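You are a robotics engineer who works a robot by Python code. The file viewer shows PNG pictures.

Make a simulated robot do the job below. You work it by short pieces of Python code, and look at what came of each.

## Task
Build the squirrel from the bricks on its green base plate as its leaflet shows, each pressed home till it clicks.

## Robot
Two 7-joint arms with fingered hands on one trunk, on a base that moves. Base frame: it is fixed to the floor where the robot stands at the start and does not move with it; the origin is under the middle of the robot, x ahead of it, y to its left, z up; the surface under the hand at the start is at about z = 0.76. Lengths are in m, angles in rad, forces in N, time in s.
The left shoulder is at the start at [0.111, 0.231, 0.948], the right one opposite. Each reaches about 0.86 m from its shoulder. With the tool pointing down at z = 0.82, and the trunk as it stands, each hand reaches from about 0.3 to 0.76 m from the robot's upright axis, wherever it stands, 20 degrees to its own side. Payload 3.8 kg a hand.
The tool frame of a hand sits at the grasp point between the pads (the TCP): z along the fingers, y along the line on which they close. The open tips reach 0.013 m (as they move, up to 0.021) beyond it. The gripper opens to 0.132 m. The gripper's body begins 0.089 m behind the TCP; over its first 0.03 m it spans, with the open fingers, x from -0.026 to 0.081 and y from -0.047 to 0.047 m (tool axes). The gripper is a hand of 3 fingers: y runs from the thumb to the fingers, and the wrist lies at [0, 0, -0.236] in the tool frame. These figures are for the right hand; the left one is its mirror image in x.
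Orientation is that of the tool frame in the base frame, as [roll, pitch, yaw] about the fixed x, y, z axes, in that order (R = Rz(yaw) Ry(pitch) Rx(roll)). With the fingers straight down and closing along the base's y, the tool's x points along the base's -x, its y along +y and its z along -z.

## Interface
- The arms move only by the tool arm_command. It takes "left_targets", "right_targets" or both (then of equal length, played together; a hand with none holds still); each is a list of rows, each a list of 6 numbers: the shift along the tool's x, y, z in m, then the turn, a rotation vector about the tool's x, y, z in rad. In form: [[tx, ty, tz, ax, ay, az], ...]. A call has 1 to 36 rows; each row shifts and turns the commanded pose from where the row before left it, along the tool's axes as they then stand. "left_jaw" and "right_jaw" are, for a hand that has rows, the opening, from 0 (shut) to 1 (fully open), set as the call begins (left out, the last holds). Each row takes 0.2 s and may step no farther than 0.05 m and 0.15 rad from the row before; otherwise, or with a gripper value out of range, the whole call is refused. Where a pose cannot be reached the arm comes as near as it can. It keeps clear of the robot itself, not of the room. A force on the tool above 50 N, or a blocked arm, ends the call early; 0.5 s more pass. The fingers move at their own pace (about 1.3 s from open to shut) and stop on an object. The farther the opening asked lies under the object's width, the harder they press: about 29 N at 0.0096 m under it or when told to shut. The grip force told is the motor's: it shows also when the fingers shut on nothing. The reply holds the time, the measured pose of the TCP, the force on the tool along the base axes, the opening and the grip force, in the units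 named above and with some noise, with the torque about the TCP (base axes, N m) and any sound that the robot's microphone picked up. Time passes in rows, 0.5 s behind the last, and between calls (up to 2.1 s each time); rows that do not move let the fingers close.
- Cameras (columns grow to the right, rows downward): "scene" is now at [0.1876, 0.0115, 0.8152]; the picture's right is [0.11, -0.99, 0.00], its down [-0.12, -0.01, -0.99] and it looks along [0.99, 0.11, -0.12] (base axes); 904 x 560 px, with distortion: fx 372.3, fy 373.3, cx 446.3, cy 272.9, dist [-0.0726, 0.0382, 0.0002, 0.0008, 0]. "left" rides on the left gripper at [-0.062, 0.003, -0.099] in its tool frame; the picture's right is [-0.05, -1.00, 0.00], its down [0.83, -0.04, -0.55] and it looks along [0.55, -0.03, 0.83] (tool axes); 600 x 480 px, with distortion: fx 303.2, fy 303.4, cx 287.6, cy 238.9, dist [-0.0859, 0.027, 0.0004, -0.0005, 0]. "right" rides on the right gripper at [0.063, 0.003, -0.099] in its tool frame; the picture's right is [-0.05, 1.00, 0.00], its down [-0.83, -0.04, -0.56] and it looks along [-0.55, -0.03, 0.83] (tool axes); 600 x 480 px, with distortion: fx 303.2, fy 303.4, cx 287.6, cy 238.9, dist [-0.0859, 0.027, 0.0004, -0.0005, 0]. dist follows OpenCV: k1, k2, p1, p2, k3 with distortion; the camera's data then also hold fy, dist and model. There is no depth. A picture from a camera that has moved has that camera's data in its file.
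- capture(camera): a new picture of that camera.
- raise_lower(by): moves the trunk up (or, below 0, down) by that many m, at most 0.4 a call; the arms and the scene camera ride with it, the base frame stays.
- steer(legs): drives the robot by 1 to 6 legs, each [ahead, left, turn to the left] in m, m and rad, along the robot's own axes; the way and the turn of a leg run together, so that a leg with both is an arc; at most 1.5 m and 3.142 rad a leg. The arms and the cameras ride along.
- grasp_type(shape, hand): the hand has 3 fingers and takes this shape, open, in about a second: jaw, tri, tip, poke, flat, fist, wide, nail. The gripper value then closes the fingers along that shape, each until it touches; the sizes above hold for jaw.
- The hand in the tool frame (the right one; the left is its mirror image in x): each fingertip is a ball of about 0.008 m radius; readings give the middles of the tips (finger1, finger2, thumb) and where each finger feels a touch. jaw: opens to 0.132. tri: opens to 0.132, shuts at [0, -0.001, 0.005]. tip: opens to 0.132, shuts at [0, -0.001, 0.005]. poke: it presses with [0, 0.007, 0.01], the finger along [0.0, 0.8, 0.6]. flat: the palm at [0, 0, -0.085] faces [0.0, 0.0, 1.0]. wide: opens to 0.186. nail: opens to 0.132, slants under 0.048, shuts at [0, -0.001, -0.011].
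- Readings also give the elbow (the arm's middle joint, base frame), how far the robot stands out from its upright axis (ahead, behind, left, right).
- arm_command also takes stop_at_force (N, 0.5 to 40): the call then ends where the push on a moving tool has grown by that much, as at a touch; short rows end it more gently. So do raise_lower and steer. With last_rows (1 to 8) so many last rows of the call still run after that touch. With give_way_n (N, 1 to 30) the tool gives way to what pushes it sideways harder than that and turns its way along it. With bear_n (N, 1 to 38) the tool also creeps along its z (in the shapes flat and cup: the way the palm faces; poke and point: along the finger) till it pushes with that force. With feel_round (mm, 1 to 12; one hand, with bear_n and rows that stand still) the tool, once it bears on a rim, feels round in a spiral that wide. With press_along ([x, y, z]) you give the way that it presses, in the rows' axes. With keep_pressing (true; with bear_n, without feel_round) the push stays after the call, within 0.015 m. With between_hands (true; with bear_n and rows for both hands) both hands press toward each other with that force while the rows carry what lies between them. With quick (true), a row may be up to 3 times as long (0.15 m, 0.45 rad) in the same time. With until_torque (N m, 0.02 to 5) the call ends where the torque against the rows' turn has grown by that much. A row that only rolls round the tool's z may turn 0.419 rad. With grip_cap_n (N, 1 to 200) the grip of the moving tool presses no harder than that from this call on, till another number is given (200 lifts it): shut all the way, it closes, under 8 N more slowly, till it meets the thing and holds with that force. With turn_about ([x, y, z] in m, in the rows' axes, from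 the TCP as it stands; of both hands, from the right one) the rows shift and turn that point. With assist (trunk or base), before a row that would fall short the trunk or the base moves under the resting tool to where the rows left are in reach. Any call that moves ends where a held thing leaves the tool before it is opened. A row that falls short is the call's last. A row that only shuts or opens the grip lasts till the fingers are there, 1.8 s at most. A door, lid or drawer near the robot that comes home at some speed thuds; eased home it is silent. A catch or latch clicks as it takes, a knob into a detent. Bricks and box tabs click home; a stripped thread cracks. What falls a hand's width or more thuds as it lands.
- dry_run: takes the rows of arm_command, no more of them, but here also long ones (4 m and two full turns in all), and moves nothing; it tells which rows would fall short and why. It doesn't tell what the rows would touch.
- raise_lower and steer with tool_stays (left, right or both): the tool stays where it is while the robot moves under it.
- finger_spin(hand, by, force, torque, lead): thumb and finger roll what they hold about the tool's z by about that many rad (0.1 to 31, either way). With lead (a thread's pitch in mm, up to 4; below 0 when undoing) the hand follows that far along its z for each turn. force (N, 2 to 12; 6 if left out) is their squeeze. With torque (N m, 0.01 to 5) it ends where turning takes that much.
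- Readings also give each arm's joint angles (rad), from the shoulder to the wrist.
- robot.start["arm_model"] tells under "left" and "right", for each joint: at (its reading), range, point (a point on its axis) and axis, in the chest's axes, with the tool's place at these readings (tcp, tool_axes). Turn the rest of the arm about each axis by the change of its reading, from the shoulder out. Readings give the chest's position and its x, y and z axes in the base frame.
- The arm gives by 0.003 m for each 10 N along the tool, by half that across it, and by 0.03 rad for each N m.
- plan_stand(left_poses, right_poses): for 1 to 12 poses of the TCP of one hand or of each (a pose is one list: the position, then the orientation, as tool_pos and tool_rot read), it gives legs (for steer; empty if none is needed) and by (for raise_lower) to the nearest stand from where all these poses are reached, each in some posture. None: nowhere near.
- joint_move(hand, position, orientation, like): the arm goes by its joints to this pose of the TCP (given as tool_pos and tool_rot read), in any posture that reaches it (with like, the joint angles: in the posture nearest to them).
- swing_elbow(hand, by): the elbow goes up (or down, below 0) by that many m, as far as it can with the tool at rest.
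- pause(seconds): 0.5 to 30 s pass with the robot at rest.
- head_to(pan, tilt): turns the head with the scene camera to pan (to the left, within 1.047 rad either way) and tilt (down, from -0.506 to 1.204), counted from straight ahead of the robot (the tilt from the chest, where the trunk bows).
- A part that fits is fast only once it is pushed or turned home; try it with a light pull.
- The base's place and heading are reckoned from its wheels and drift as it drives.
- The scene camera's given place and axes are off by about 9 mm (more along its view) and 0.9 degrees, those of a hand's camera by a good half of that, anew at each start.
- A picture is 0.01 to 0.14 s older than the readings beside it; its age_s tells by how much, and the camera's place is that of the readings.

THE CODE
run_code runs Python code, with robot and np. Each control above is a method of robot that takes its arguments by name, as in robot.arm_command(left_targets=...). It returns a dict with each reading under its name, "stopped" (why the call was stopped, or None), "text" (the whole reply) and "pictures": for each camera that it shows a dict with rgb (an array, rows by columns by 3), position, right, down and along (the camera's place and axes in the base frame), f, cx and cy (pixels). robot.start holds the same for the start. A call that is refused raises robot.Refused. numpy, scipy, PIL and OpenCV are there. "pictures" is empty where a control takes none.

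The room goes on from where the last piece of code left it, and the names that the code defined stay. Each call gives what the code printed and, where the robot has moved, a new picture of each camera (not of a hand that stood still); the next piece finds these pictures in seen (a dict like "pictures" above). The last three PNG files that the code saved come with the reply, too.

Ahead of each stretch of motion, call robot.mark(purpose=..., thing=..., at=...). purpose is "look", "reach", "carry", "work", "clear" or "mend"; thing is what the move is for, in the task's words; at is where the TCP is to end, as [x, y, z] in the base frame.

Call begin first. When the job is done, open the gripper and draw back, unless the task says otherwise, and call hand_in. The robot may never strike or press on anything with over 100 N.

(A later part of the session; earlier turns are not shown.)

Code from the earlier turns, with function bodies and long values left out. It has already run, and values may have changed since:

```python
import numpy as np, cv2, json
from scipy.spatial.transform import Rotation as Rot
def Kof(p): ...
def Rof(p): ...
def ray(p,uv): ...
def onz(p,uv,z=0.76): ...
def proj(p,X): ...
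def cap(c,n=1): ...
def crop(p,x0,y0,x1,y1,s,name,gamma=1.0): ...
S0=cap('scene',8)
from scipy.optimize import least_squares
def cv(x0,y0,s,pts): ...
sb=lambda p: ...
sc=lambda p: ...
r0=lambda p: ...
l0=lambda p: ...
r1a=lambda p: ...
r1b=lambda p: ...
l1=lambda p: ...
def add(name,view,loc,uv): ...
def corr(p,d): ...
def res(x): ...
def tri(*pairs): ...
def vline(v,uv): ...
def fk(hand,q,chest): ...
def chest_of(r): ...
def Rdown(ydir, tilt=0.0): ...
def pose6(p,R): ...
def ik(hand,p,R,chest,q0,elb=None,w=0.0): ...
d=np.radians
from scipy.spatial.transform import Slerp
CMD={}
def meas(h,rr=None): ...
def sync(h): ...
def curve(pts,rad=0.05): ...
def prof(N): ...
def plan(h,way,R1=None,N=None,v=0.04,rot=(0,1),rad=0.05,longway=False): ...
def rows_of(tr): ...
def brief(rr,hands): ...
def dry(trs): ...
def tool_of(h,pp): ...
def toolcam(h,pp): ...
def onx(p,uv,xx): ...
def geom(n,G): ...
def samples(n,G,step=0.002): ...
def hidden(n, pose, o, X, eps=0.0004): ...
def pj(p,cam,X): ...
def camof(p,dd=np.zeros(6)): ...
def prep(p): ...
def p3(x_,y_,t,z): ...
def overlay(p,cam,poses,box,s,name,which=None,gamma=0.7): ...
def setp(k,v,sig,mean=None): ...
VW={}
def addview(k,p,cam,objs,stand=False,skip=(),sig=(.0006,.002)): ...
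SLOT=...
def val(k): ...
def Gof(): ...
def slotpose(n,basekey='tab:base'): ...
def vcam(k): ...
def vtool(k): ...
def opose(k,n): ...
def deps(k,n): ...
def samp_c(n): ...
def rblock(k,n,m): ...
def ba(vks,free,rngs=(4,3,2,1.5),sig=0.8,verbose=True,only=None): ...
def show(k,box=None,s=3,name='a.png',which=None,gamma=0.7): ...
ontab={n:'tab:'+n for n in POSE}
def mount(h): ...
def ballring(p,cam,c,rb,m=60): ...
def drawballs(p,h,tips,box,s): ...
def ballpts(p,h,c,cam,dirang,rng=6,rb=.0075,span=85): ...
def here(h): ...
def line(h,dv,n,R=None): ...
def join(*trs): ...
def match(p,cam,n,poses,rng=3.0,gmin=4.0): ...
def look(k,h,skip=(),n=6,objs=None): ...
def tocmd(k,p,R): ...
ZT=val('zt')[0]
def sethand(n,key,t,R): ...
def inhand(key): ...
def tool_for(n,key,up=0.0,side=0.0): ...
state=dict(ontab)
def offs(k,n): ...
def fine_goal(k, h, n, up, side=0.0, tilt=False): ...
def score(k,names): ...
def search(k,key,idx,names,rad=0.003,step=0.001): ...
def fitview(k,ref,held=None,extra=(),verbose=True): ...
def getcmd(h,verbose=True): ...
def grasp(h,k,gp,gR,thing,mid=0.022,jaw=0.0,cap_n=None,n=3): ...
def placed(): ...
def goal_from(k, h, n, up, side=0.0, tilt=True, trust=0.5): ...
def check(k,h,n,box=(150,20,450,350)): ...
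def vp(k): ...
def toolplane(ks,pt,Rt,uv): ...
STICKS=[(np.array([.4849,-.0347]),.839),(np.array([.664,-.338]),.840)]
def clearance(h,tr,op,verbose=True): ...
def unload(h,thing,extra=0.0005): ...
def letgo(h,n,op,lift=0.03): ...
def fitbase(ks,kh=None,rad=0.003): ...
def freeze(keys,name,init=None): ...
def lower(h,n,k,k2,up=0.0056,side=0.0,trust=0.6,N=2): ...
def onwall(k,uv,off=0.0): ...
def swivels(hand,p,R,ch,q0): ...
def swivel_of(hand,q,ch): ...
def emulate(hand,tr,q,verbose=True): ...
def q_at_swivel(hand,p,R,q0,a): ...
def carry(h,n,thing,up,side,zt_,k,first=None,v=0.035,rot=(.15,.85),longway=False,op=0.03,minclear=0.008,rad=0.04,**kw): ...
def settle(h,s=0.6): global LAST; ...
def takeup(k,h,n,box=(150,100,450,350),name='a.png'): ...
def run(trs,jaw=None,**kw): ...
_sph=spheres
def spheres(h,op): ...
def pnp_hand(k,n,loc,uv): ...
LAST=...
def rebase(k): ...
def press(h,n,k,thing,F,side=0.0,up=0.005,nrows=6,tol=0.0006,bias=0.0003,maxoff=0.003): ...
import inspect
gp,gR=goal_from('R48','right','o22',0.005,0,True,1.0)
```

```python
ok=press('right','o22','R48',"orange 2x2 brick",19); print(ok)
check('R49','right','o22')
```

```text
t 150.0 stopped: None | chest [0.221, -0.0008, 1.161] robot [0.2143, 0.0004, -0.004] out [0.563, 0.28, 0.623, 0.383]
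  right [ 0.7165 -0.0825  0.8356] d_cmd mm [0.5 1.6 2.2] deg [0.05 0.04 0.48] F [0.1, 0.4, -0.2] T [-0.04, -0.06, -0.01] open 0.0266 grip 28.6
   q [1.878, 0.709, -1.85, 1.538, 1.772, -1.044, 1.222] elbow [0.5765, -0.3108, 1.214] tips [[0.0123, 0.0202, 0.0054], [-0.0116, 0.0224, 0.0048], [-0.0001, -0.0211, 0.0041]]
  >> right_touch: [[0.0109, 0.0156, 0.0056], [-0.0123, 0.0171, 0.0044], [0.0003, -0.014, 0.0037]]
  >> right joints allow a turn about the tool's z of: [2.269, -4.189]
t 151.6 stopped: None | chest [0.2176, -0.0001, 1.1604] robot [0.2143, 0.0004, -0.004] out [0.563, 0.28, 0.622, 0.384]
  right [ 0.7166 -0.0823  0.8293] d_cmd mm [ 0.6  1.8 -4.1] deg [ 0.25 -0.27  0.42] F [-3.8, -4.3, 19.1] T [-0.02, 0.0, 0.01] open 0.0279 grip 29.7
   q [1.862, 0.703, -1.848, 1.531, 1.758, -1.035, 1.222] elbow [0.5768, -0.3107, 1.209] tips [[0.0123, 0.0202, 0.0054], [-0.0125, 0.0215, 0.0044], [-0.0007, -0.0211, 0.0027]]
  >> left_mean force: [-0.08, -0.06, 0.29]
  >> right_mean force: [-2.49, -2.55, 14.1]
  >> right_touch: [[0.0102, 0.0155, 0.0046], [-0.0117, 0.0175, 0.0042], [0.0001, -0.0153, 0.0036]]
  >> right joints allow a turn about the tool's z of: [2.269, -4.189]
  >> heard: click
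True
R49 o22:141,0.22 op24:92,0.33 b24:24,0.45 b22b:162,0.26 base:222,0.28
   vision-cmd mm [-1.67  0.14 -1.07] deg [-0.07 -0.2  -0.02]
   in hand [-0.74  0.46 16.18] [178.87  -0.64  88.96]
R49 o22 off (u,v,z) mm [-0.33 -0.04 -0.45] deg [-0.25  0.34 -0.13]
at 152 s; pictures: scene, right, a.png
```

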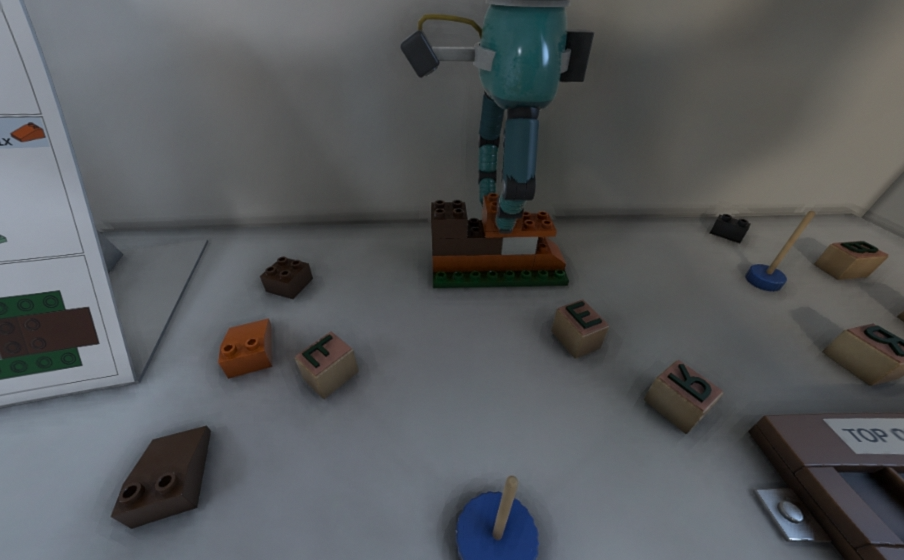

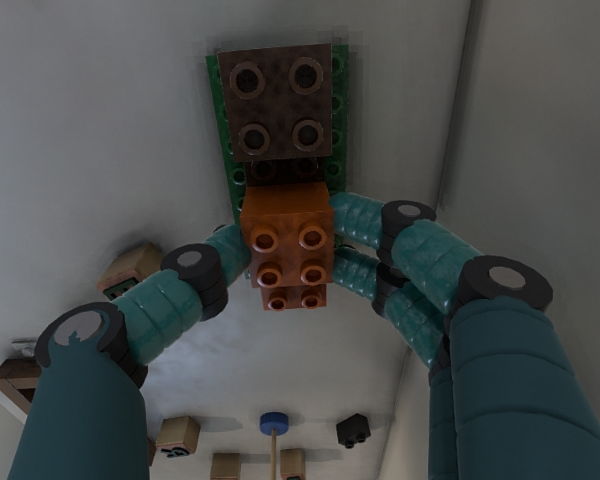

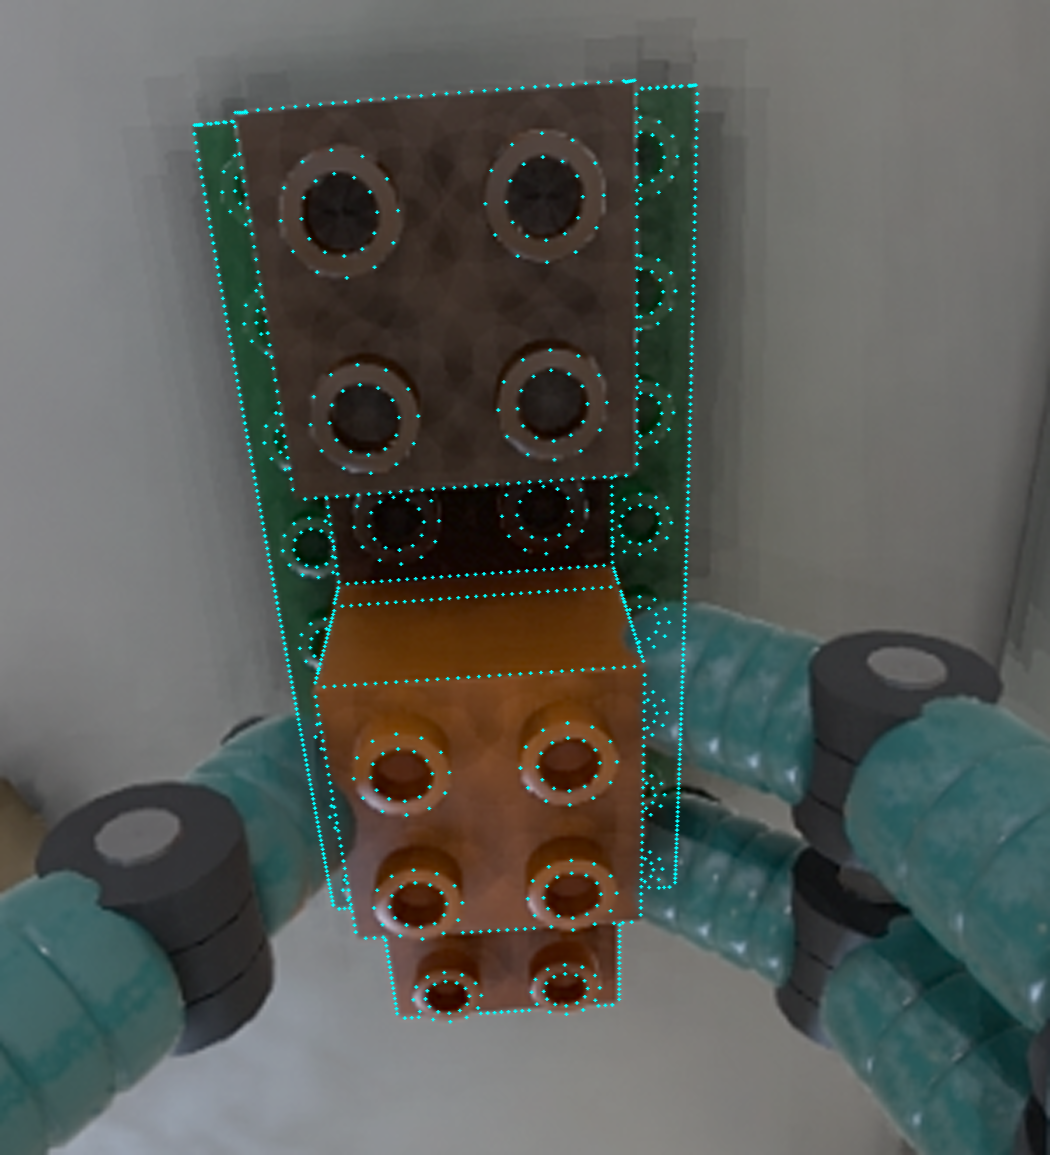

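```python
print(STICKS)
xk,yk,ak=val('tab:k12'); ch=chest_of(LAST)
for yd in (np.degrees(ak),np.degrees(ak)+180):
    for tl in (0,10,15,20,25,30):
        t_=tl if yd<0 else -tl
        R=Rdown(d(yd),d(t_)); gp=np.array([xk,yk,ZT+0.012])-R@[0,0,0.0047]
        tr=[(gp-R[:,2]*0.05,R),(gp,R)]
        S=spheres('right',0.032); W=S[:,:3]@R.T+gp; w=0.8105+0.053*W[:,1]-W[:,0]-S[:,3]
        print(round(yd),t_,(clearance('right',tr,0.032,False)*1000).round(),'worst',S[np.argmin(w)].round(3),'body dir',(-R[:,2]).round(2))
```

```text
[(array([ 0.4849, -0.0347]), 0.839), (array([ 0.664, -0.338]), 0.84)]
-47 0 [-20. 155.  31.] worst [ 0.066  0.    -0.113  0.02 ] body dir [-0. -0.  1.]
-47 10 [ -7. 128.  19.] worst [ 0.012  0.052 -0.054  0.014] body dir [-0.13 -0.12  0.98]
-47 15 [ -3. 110.  13.] worst [ 0.012  0.052 -0.054  0.014] body dir [-0.19 -0.18  0.97]
-47 20 [ 1. 92.  8.] worst [ 0.012  0.052 -0.054  0.014] body dir [-0.25 -0.23  0.94]
-47 25 [ 4. 75.  3.] worst [ 0.012  0.052 -0.054  0.014] body dir [-0.31 -0.29  0.91]
-47 30 [ 8. 59. -1.] worst [ 0.012  0.052 -0.054  0.014] body dir [-0.37 -0.34  0.87]
133 0 [ -9. 146.  22.] worst [ 0.    -0.054 -0.056  0.016] body dir [-0. -0.  1.]
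133 -10 [ -2. 126.  12.] worst [ 0.    -0.054 -0.056  0.016] body dir [-0.13 -0.12  0.98]
133 -15 [  2. 110.   7.] worst [ 0.    -0.054 -0.056  0.016] body dir [-0.19 -0.18  0.97]
133 -20 [ 5. 92.  4.] worst [ 0.    -0.054 -0.056  0.016] body dir [-0.25 -0.23  0.94]
133 -25 [ 9. 75.  2.] worst [ 0.    -0.054 -0.056  0.016] body dir [-0.31 -0.29  0.91]
133 -30 [12. 59.  1.] worst [ 0.    -0.054 -0.056  0.016] body dir [-0.37 -0.34  0.87]
at 152 s; pictures: none, as the robot has not moved
```

```python
for mis in (0,8,12,16):
  for yd,sg in ((np.degrees(ak)-mis,1),(np.degrees(ak)+180-mis,-1)):
    for tl in (10,15,20):
        R=Rdown(d(yd),d(sg*tl)); gp=np.array([xk,yk,ZT+0.0125])-R@[0,0,0.0047]
        tr=[(gp+[0,0,0.05],R),(gp,R)]
        print(mis,round(yd),sg*tl,(clearance('right',tr,0.034,False)*1000).round())
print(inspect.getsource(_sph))
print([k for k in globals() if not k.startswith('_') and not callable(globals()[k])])
```

```text
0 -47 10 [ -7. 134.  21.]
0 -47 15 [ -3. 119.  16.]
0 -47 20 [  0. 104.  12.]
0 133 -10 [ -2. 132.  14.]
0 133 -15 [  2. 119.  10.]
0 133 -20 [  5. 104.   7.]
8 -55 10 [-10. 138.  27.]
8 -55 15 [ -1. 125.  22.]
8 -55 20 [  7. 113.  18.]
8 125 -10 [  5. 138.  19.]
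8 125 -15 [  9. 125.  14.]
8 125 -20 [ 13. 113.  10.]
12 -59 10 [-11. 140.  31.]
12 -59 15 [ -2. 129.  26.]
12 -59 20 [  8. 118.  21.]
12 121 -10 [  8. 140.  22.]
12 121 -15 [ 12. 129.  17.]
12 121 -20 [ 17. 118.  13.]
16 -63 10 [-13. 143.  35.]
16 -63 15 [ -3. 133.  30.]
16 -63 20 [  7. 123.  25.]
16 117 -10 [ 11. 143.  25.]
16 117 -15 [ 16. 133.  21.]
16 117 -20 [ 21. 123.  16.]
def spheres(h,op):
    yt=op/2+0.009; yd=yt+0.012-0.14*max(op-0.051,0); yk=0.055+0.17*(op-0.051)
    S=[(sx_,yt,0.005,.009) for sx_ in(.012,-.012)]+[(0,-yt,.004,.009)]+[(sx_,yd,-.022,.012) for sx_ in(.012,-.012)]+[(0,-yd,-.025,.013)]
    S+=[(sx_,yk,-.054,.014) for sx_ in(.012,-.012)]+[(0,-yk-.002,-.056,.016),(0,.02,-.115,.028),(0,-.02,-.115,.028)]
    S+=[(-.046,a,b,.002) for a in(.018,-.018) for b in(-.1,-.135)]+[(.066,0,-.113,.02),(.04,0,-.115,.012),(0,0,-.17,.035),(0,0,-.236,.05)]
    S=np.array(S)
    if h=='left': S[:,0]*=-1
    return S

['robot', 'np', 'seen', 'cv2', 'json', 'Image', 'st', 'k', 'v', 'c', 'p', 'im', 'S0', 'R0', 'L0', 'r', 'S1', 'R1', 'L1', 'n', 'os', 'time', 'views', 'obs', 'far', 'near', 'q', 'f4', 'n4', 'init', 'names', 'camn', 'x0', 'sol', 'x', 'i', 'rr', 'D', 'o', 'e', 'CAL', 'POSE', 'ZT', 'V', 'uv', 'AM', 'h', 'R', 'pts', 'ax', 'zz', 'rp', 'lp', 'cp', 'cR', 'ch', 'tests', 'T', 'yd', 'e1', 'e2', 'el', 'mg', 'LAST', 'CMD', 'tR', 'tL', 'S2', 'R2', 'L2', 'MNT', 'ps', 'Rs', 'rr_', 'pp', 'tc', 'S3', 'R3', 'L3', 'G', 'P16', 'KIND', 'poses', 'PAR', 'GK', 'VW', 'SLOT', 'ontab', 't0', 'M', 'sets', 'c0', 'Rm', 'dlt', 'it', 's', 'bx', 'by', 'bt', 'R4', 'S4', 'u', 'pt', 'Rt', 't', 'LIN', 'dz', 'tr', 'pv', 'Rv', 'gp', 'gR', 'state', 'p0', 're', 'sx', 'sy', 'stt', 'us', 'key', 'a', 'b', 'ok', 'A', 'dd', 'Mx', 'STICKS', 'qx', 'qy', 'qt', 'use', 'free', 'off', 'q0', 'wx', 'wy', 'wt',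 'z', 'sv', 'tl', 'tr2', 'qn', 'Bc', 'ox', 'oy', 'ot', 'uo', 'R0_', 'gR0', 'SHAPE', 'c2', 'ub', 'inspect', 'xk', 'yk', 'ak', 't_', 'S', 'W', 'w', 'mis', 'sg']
at 152 s; pictures: none, as the robot has not moved
```

```python
from PIL import Image
pl=cap('left',6); Image.fromarray(pl['rgb']).resize((1200,960),Image.LANCZOS).save('a.png')
print(meas('left'), CMD['left'], LAST['left_joint angles'])
print({k:(VW[k]['cam'],np.round(VW[k]['p']['position'],3),np.round(VW[k]['p']['along'],2)) for k in VW if VW[k]['cam']!='right'})
```

```text
(array([0.4746, 0.3861, 0.9529]), array([[-0.372 ,  0.9282,  0.0002],
       [ 0.9282,  0.372 ,  0.0011],
       [ 0.001 ,  0.0006, -1.    ]])) (array([0.4761, 0.3855, 0.9526]), array([[-0.372 ,  0.9282,  0.0009],
       [ 0.9282,  0.372 , -0.0007],
       [-0.001 ,  0.0006, -1.    ]])) [1.997, 2.138, -1.88, 2.47, -1.471, 1.349, -2.072]
{'S1': ('scene', array([0.205, 0.   , 1.013]), array([ 0.83,  0.  , -0.56])), 'S2': ('scene', array([0.206, 0.   , 1.017]), array([ 0.83,  0.  , -0.56])), 'S3': ('scene', array([ 0.417, -0.011,  1.009]), array([ 0.77, -0.08, -0.63])), 'L0': ('left', array([0.574, 0.189, 1.161]), array([-0.55, -0.03, -0.83])), 'L1': ('left', array([0.574, 0.19 , 1.389]), array([-0.55, -0.03, -0.83])), 'L2': ('left', array([0.287, 0.331, 1.053]), array([-0.23,  0.51, -0.83])), 'L3': ('left', array([0.502, 0.329, 1.053]), array([-0.23,  0.5 , -0.83])), 'S4': ('scene', array([ 0.416, -0.011,  1.01 ]), array([ 0.77, -0.08, -0.63])), 'S7': ('scene', array([ 0.417, -0.011,  1.01 ]), array([ 0.77, -0.08, -0.63])), 'S13': ('scene', array([ 0.417, -0.011,  1.01 ]), array([ 0.77, -0.08, -0.63])), 'S14': ('scene', array([ 0.417, -0.011,  1.01 ]), array([ 0.77, -0.08, -0.63])), 'S18': ('scene', array([ 0.416, -0.011,  1.011]), array([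 0.77, -0.08, -0.63])), 'S19': ('scene', array([ 0.417, -0.011,  1.011]), array([ 0.77, -0.08, -0.63])), 'S21': ('scene', array([ 0.417, -0.011,  1.01 ]), array([ 0.77, -0.08, -0.63])), 'S24': ('scene', array([ 0.417, -0.011,  1.012]), array([ 0.77, -0.08, -0.63])), 'S30': ('scene', array([ 0.417, -0.011,  1.011]), array([ 0.77, -0.08, -0.63])), 'S34': ('scene', array([ 0.417, -0.011,  1.01 ]), array([ 0.77, -0.08, -0.63])), 'S35': ('scene', array([ 0.417, -0.011,  1.01 ]), array([ 0.77, -0.08, -0.63])), 'S38': ('scene', array([ 0.417, -0.011,  1.008]), array([ 0.77, -0.08, -0.63])), 'S41': ('scene', array([ 0.417, -0.011,  1.011]), array([ 0.77, -0.08, -0.63])), 'S45': ('scene', array([ 0.417, -0.011,  1.01 ]), array([ 0.77, -0.08, -0.63]))}
at 152 s; pictures: a.png
```

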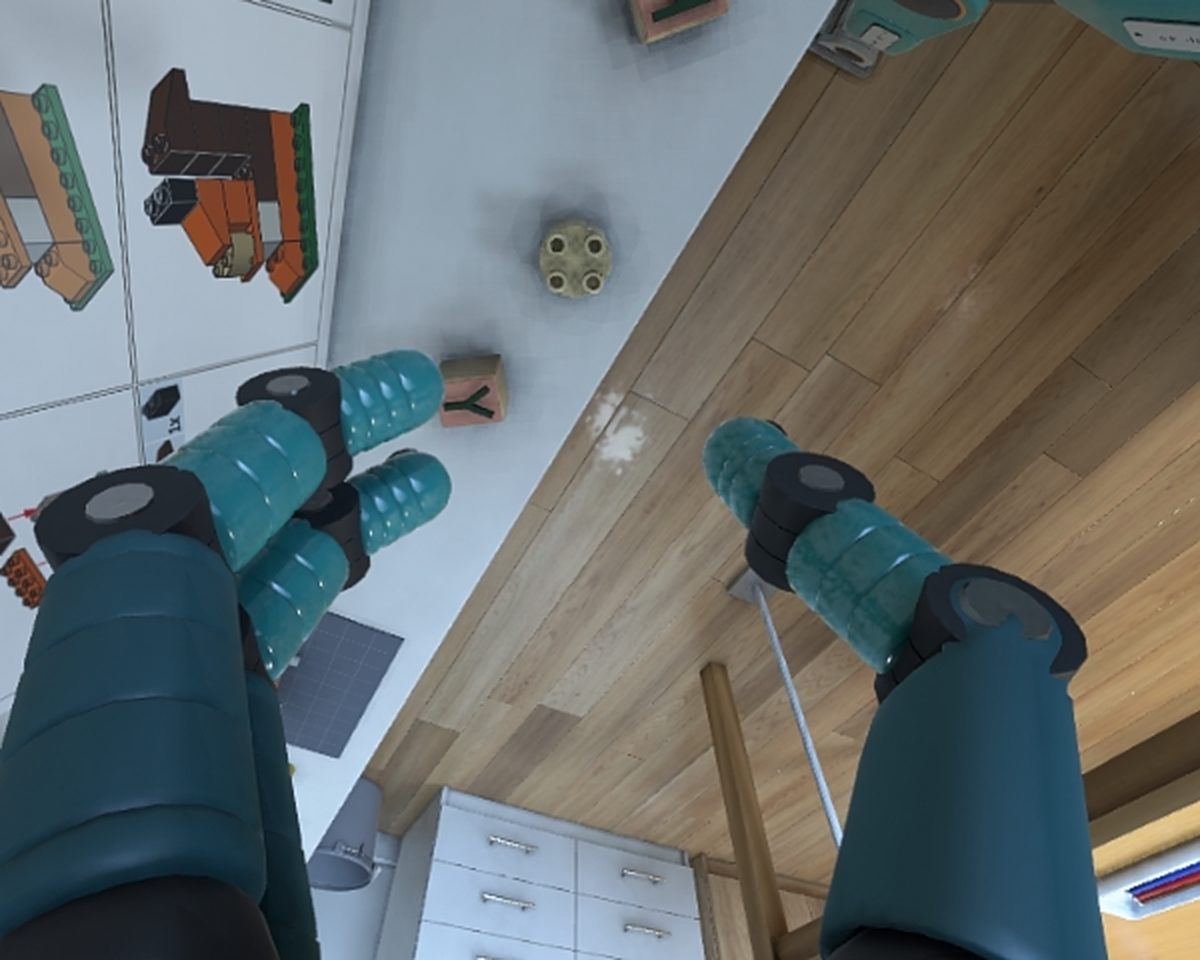

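```python
Image.fromarray(VW['S2']['p']['rgb']).resize((1808,1120),Image.LANCZOS).save('a.png')
Image.fromarray(VW['S45']['p']['rgb']).resize((1808,1120),Image.LANCZOS).save('b.png')
Image.fromarray(S0['rgb']).resize((1808,1120),Image.LANCZOS).save('c.png')
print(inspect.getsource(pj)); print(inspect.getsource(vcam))
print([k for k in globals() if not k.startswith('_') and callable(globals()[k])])
```

```text
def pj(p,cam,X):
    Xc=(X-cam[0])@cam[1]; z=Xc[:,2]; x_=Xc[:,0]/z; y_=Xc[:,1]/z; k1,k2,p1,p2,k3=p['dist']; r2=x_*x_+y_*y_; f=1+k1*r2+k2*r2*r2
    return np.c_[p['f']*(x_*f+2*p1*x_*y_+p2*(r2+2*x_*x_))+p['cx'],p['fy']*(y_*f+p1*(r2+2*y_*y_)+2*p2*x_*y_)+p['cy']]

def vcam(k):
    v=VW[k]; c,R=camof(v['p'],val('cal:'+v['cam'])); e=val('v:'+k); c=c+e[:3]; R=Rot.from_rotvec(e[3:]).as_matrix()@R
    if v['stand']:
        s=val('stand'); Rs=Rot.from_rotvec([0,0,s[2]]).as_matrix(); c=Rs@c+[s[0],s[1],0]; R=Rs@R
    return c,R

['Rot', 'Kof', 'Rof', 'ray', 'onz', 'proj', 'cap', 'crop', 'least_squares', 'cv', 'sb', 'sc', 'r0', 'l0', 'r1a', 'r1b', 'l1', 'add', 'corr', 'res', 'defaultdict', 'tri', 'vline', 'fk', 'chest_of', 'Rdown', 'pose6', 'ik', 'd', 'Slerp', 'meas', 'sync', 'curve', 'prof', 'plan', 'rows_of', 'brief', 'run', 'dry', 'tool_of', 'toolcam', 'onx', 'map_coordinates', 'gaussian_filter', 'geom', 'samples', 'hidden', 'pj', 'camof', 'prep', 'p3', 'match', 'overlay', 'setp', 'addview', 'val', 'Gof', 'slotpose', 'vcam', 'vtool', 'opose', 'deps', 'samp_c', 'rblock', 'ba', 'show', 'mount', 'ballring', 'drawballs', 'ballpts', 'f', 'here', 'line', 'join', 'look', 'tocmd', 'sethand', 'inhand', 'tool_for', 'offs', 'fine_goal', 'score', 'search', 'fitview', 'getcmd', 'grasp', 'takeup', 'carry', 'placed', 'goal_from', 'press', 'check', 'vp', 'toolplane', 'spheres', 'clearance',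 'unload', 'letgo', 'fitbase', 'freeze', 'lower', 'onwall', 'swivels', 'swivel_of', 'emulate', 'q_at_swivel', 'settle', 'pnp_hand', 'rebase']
at 152 s; pictures: a.png, b.png, c.png
```

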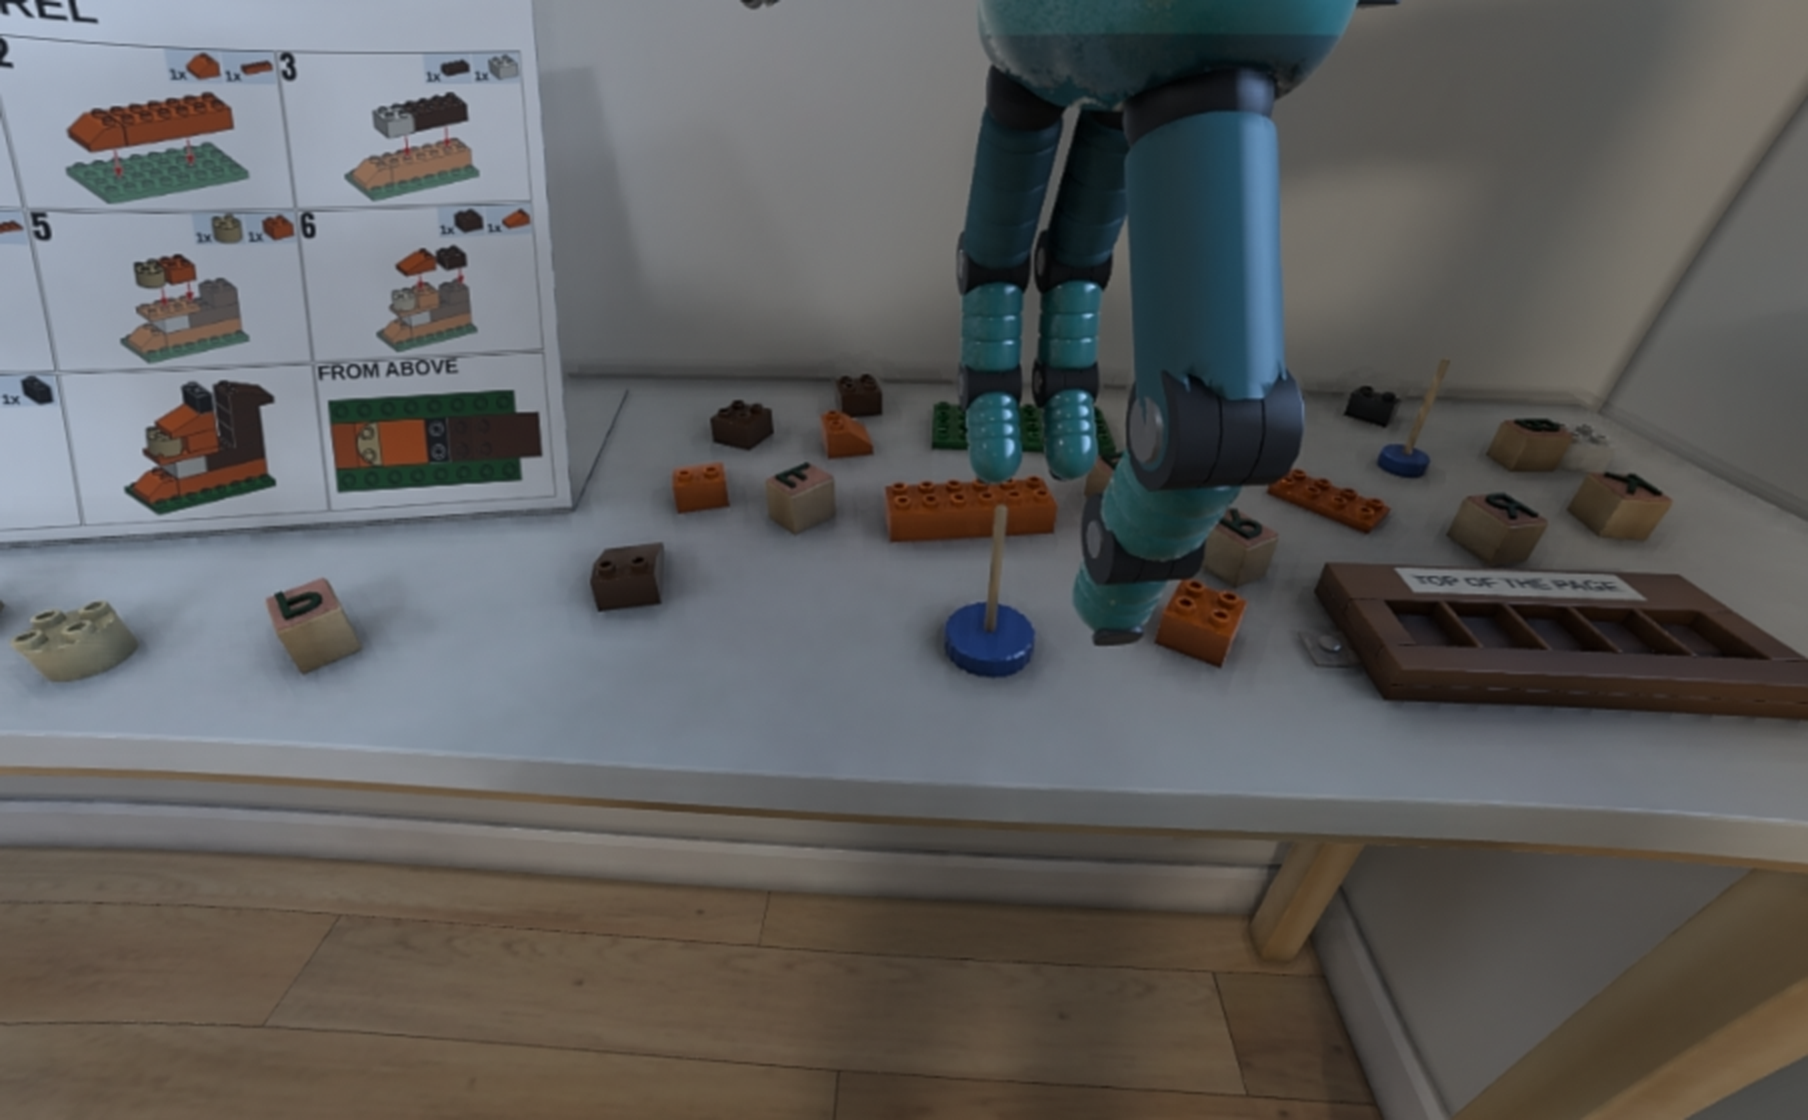

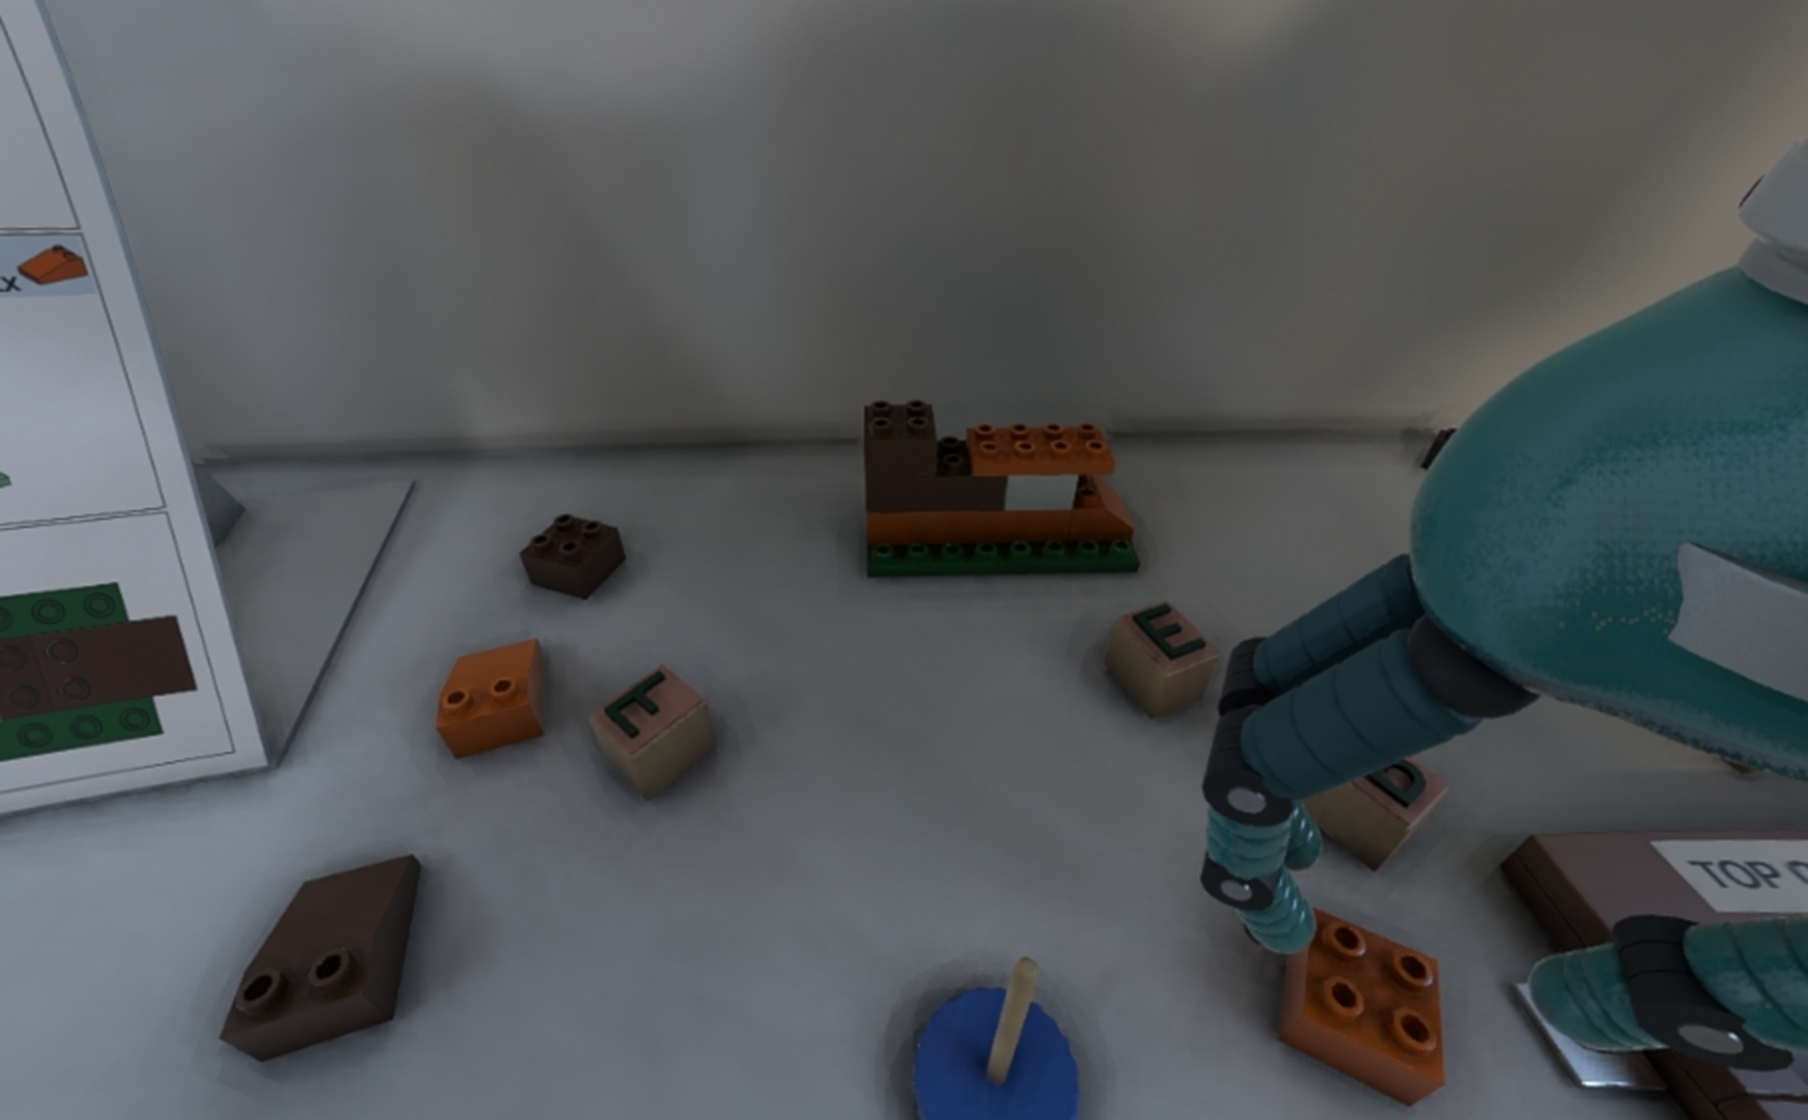

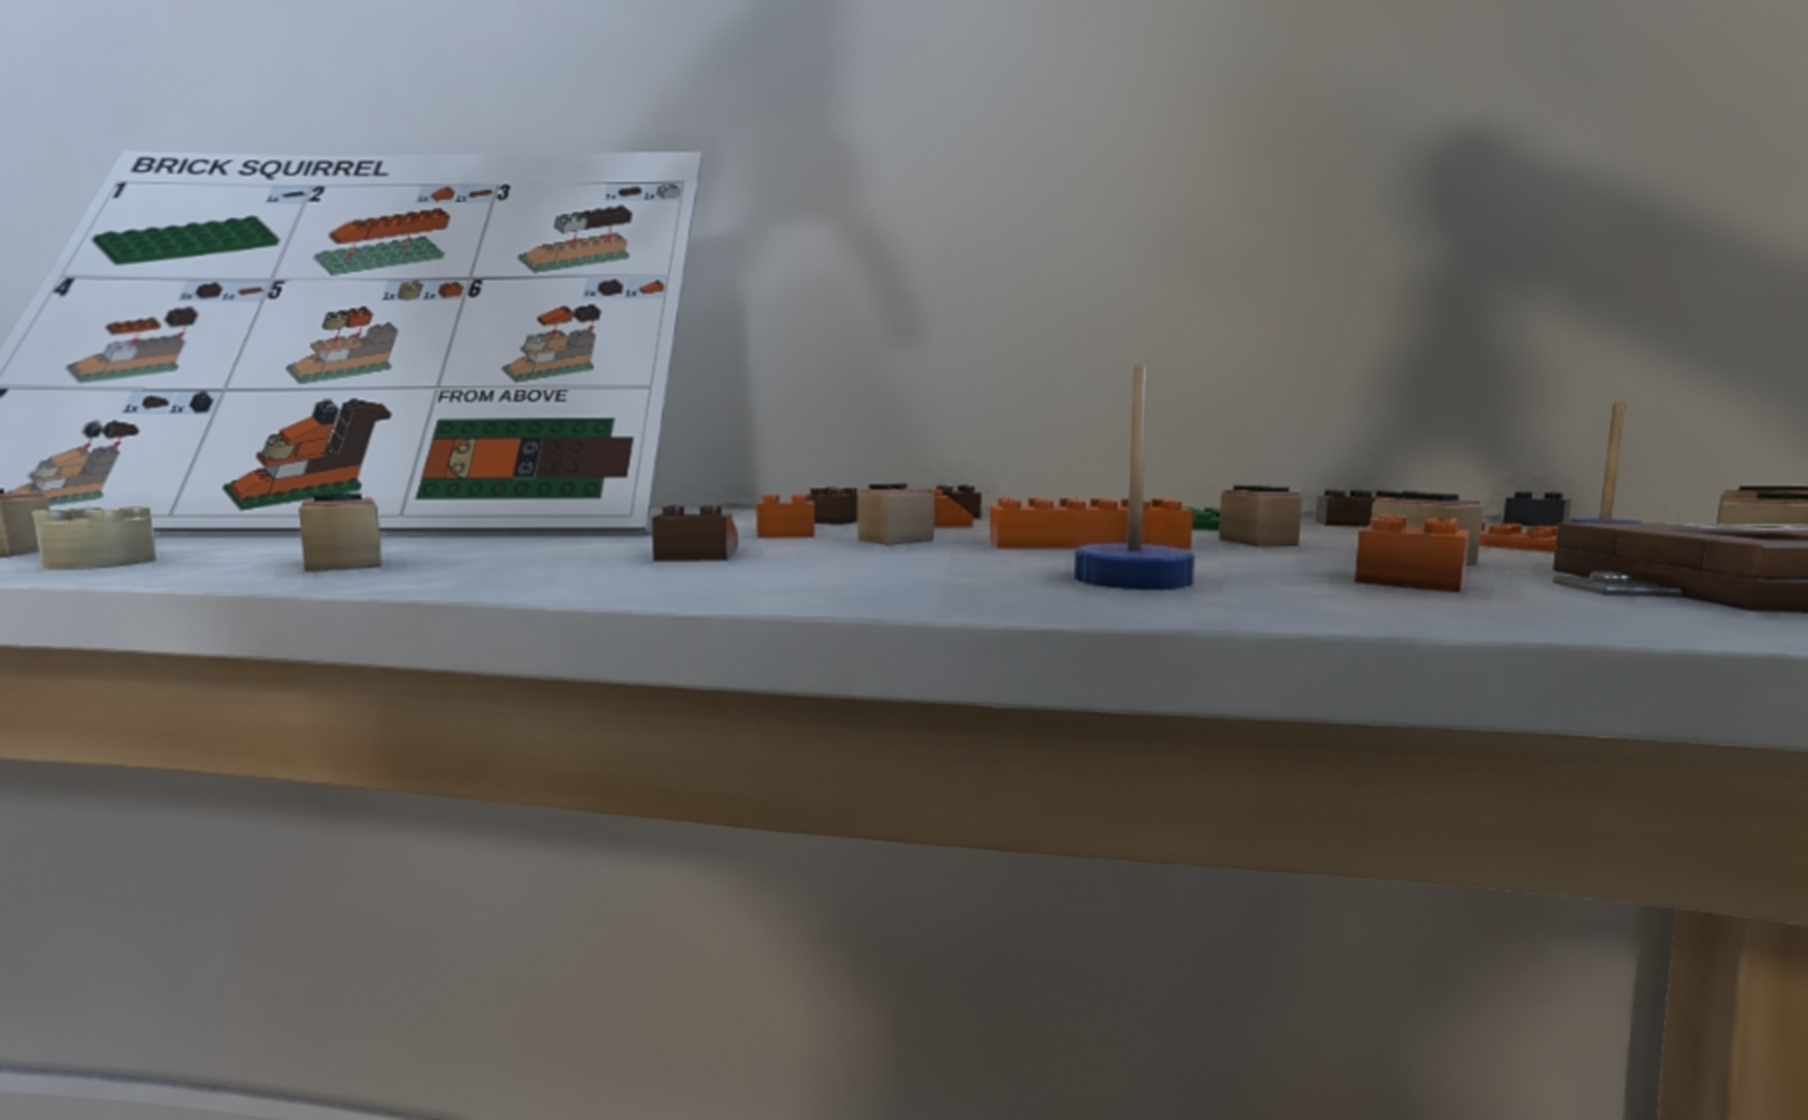

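```python
addview('S0',S0,'scene',ontab,VW['S2']['stand'],()) if 'S0' not in VW else None
def tri_v(obs_):
    def f(X): return np.concatenate([pj(VW[k]['p'],vcam(k),X[None])[0]-(np.array(uv)/2-0.25) for k,uv in obs_])
    s=least_squares(f,[0.62,0.2,0.85]); return s.x,np.abs(s.fun).max()
print('corner',tri_v([('S2',(572,507)),('S45',(270,766)),('S0',(645,528))]))
print('row1',tri_v([('S2',(543,351)),('S45',(166,511)),('S0',(651,387))]))
print('row2',tri_v([('S2',(531,207)),('S45',(80,231)),('S0',(669,278))]))
print('row3',tri_v([('S2',(520,52)),('S0',(683,182))]))
print('foot back',tri_v([('S2',(628,390)),('S45',(415,481))]))
print('low div',tri_v([('S2',(331,511)),('S0',(401,515))]), tri_v([('S2',(82,524)),('S0',(172,515))]))
print('wall foot')
def onz_v(k,uv,z=ZT):
    s=least_squares(lambda X: pj(VW[k]['p'],vcam(k),np.r_[X,z][None])[0]-(np.array(uv)/2-0.25),[0.7,0]); return s.x
for uv in [(220,461),(600,450),(840,443),(1150,437),(1400,432)]: print(onz_v('S45',uv))
```

```text
corner (array([0.6029, 0.2061, 0.7654]), np.float64(0.428622766881972))
row1 (array([0.6482, 0.221 , 0.8474]), np.float64(0.4083952862643514))
row2 (array([0.6935, 0.2279, 0.923 ]), np.float64(2.061289629853775))
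row3 (array([0.7364, 0.2323, 0.9989]), np.float64(0.4927789661318229))
foot back (array([0.7919, 0.2295, 0.7627]), np.float64(0.05714854114626178))
low div (array([0.5876, 0.347 , 0.7724]), np.float64(0.3188770806567902)) (array([0.5738, 0.4838, 0.7722]), np.float64(0.4861526980637336))
wall foot
[0.8287 0.3582]
[0.8159 0.1317]
[ 0.8086 -0.0094]
[ 0.798  -0.1947]
[ 0.7904 -0.3543]
at 152 s; pictures: none, as the robot has not moved
```

```python
LF0=np.array([0.6029,0.2061,0.7654]); LFa=np.array([-0.101,0.995,0.]); LFb=np.array([0.0882,0.0113,0.1515]); LFb/=np.linalg.norm(LFb); LFb-=LFa*(LFb@LFa); LFb/=np.linalg.norm(LFb)
def dense_of(tr):
    out=[]
    for a,b in zip(tr[:-1],tr[1:]):
        sl=Slerp([0,1],Rot.from_matrix([a[1],b[1]])); out+=[(a[0]+(b[0]-a[0])*t,sl(t).as_matrix()) for t in(0,.33,.67)]
    return out+[tr[-1]]
def leafclear(h,tr,op):
    S=spheres(h,op); m=[]
    for p,R in dense_of(tr):
        W=S[:,:3]@R.T+p-LF0; a=np.clip(W@LFa,0,.44); b=np.clip(W@LFb,0,.31)
        m.append(np.min(np.linalg.norm(W-a[:,None]*LFa-b[:,None]*LFb,axis=1)-S[:,3]))
    print('leaflet clear mm',round(min(m)*1000),'end',round(m[-1]*1000)); return min(m)
def pad(a,b):
    n=max(len(a),len(b)); return a+[a[-1]]*(n-len(a)), b+[b[-1]]*(n-len(b))
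unload('right',"orange 2x2 brick"); letgo('right','o22',0.044)
ch=chest_of(LAST)
Rk=Rdown(ak+np.pi-d(8),d(-17)); hk=np.array([xk,yk,ZT+0.0125])-Rk@[0,0,0.0047]+[-0.006,0,0.036]
trR=plan('right',[[0.712,-0.13,0.885],[0.725,hk[1]+0.01,0.885],hk],Rk,v=0.035,rot=(0.03,0.75),rad=0.04)
clearance('right',trR,0.044); emulate('right',trR,LAST['right_joint angles'])
xt,yt,at_=val('tab:t22'); Rt_=Rdown(at_-d(15))
trL=plan('left',[[xt,yt,0.812]],Rt_,N=len(trR)-1); leafclear('left',trL,0.051); emulate('left',trL,LAST['left_joint angles']); print(len(trR))
```

```text
aim right [ 0.7168 -0.0825  0.8206] - tracked mm [  0.8   1.5 -12.8]
t 152.3 stopped: None | chest [0.2201, 0.0003, 1.161] robot [0.2143, 0.0005, -0.002] out [0.563, 0.28, 0.622, 0.384]
  right [ 0.7161 -0.0826  0.8292] d_cmd mm [ 0.1  1.5 -0.6] deg [ 0.1  -0.03  0.3 ] F [-0.3, 0.0, -1.0] T [0.0, 0.0, 0.05] open 0.0279 grip 29.1
   q [1.866, 0.707, -1.845, 1.536, 1.758, -1.04, 1.225] elbow [0.5778, -0.3096, 1.2072] tips [[0.0123, 0.0202, 0.0054], [-0.0123, 0.0215, 0.0049], [-0.0002, -0.0206, 0.0036]]
  >> right_touch: [[0.0105, 0.0153, 0.005], [-0.0121, 0.017, 0.0039], [0.0003, -0.0154, 0.0035]]
  >> right joints allow a turn about the tool's z of: [2.269, -4.189]
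t 154.3 stopped: None | chest [0.2201, 0.0003, 1.1612] robot [0.2143, 0.0004, -0.004] out [0.568, 0.28, 0.623, 0.389]
  right [ 0.7163 -0.0843  0.859 ] d_cmd mm [ 0.3 -0.2 -0.8] deg [0.22 0.02 0.48] F [-0.5, 0.0, 1.0] T [-0.03, 0.03, -0.01] open 0.0437 grip 0.0
   q [1.904, 0.738, -1.815, 1.564, 1.787, -1.087, 1.22] elbow [0.575, -0.3132, 1.2224] tips [[0.0123, 0.0298, 0.0051], [-0.0123, 0.0287, 0.0048], [0.0006, -0.0304, 0.0037]]
  >> right joints allow a turn about the tool's z of: [2.269, -4.189]
clear mm: back wall 15 right wall 120 sticks 15 rows 25
  end q [ 1.63  1.38 -1.87  1.64  1.77 -0.66 -1.68] elbow [ 0.454 -0.495  1.208] swivel 33 min elbow-wall mm -22 end -13
leaflet clear mm 78 end 78
  end q [ 1.72  1.87 -2.18  2.38 -1.91  0.87 -2.09] elbow [0.314 0.548 1.247] swivel 37 min elbow-wall mm 1018 end 1022
26
at 154 s; pictures: scene, right
```

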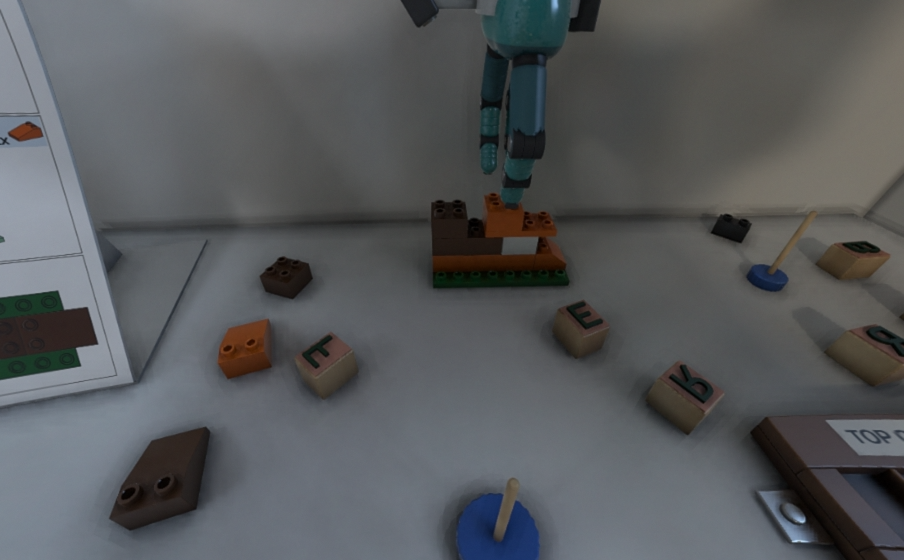

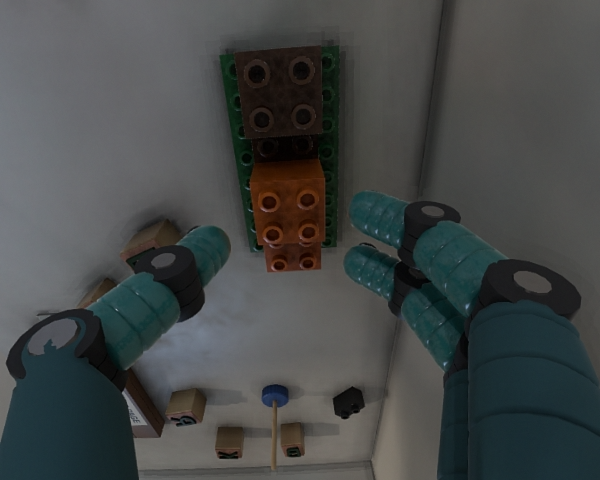

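```python
q0=np.array(LAST['right_joint angles']); print(swivel_of('right',q0,ch), fk('right',q0,ch)[2][[0,1,3,5]])
print(LAST['text'])
```

```text
27.88162950806955 [[ 0.2387 -0.1737  1.1564]
 [ 0.2633 -0.2348  1.1768]
 [ 0.5735 -0.3145  1.2247]
 [ 0.714  -0.0838  1.0963]]
time_s: 154.3
left_tool_pos: [0.4779, 0.3858, 0.9523]
left_tool_rot: [3.141, 0.001, 1.952]
left_force: [0.1, -1.2, -0.4]
left_torque: [0.03, -0.01, 0.02]
left_opening: 0.0508
left_gripper_force: 0.0
left_shape: jaw
left_fingertips: [[-0.0121, 0.0338, 0.004], [0.0117, 0.0345, 0.0053], [0.0001, -0.0353, 0.0048]]
left_joint angles: [1.998, 2.142, -1.876, 2.471, -1.47, 1.351, -2.072]
left_elbow: [0.2355, 0.5479, 1.2518]
right_tool_pos: [0.7163, -0.0843, 0.859]
right_tool_rot: [3.135, -0.014, 1.483]
right_force: [-0.5, 0.0, 1.0]
right_torque: [-0.03, 0.03, -0.01]
right_opening: 0.0437
right_gripper_force: 0.0
right_shape: jaw
right_fingertips: [[0.0123, 0.0298, 0.0051], [-0.0123, 0.0287, 0.0048], [0.0006, -0.0304, 0.0037]]
right_joint angles: [1.904, 0.738, -1.815, 1.564, 1.787, -1.087, 1.22]
right_elbow: [0.575, -0.3132, 1.2224]
right joints allow a turn about the tool's z of: [2.269, -4.189]
trunk travel left (down, up): [-0.455, 0.026]
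robot x, y, heading: [0.2143, 0.0004, -0.004]
stands out: [0.568, 0.28, 0.623, 0.389]
chest position: [0.2201, 0.0003, 1.1612]
chest axes: [[0.9705, -0.0043, -0.2412], [0.0045, 1.0, 0.0], [0.2412, -0.0011, 0.9705]]
head pan, tilt: [-0.098, 0.681]
at 154 s; pictures: none, as the robot has not moved
```

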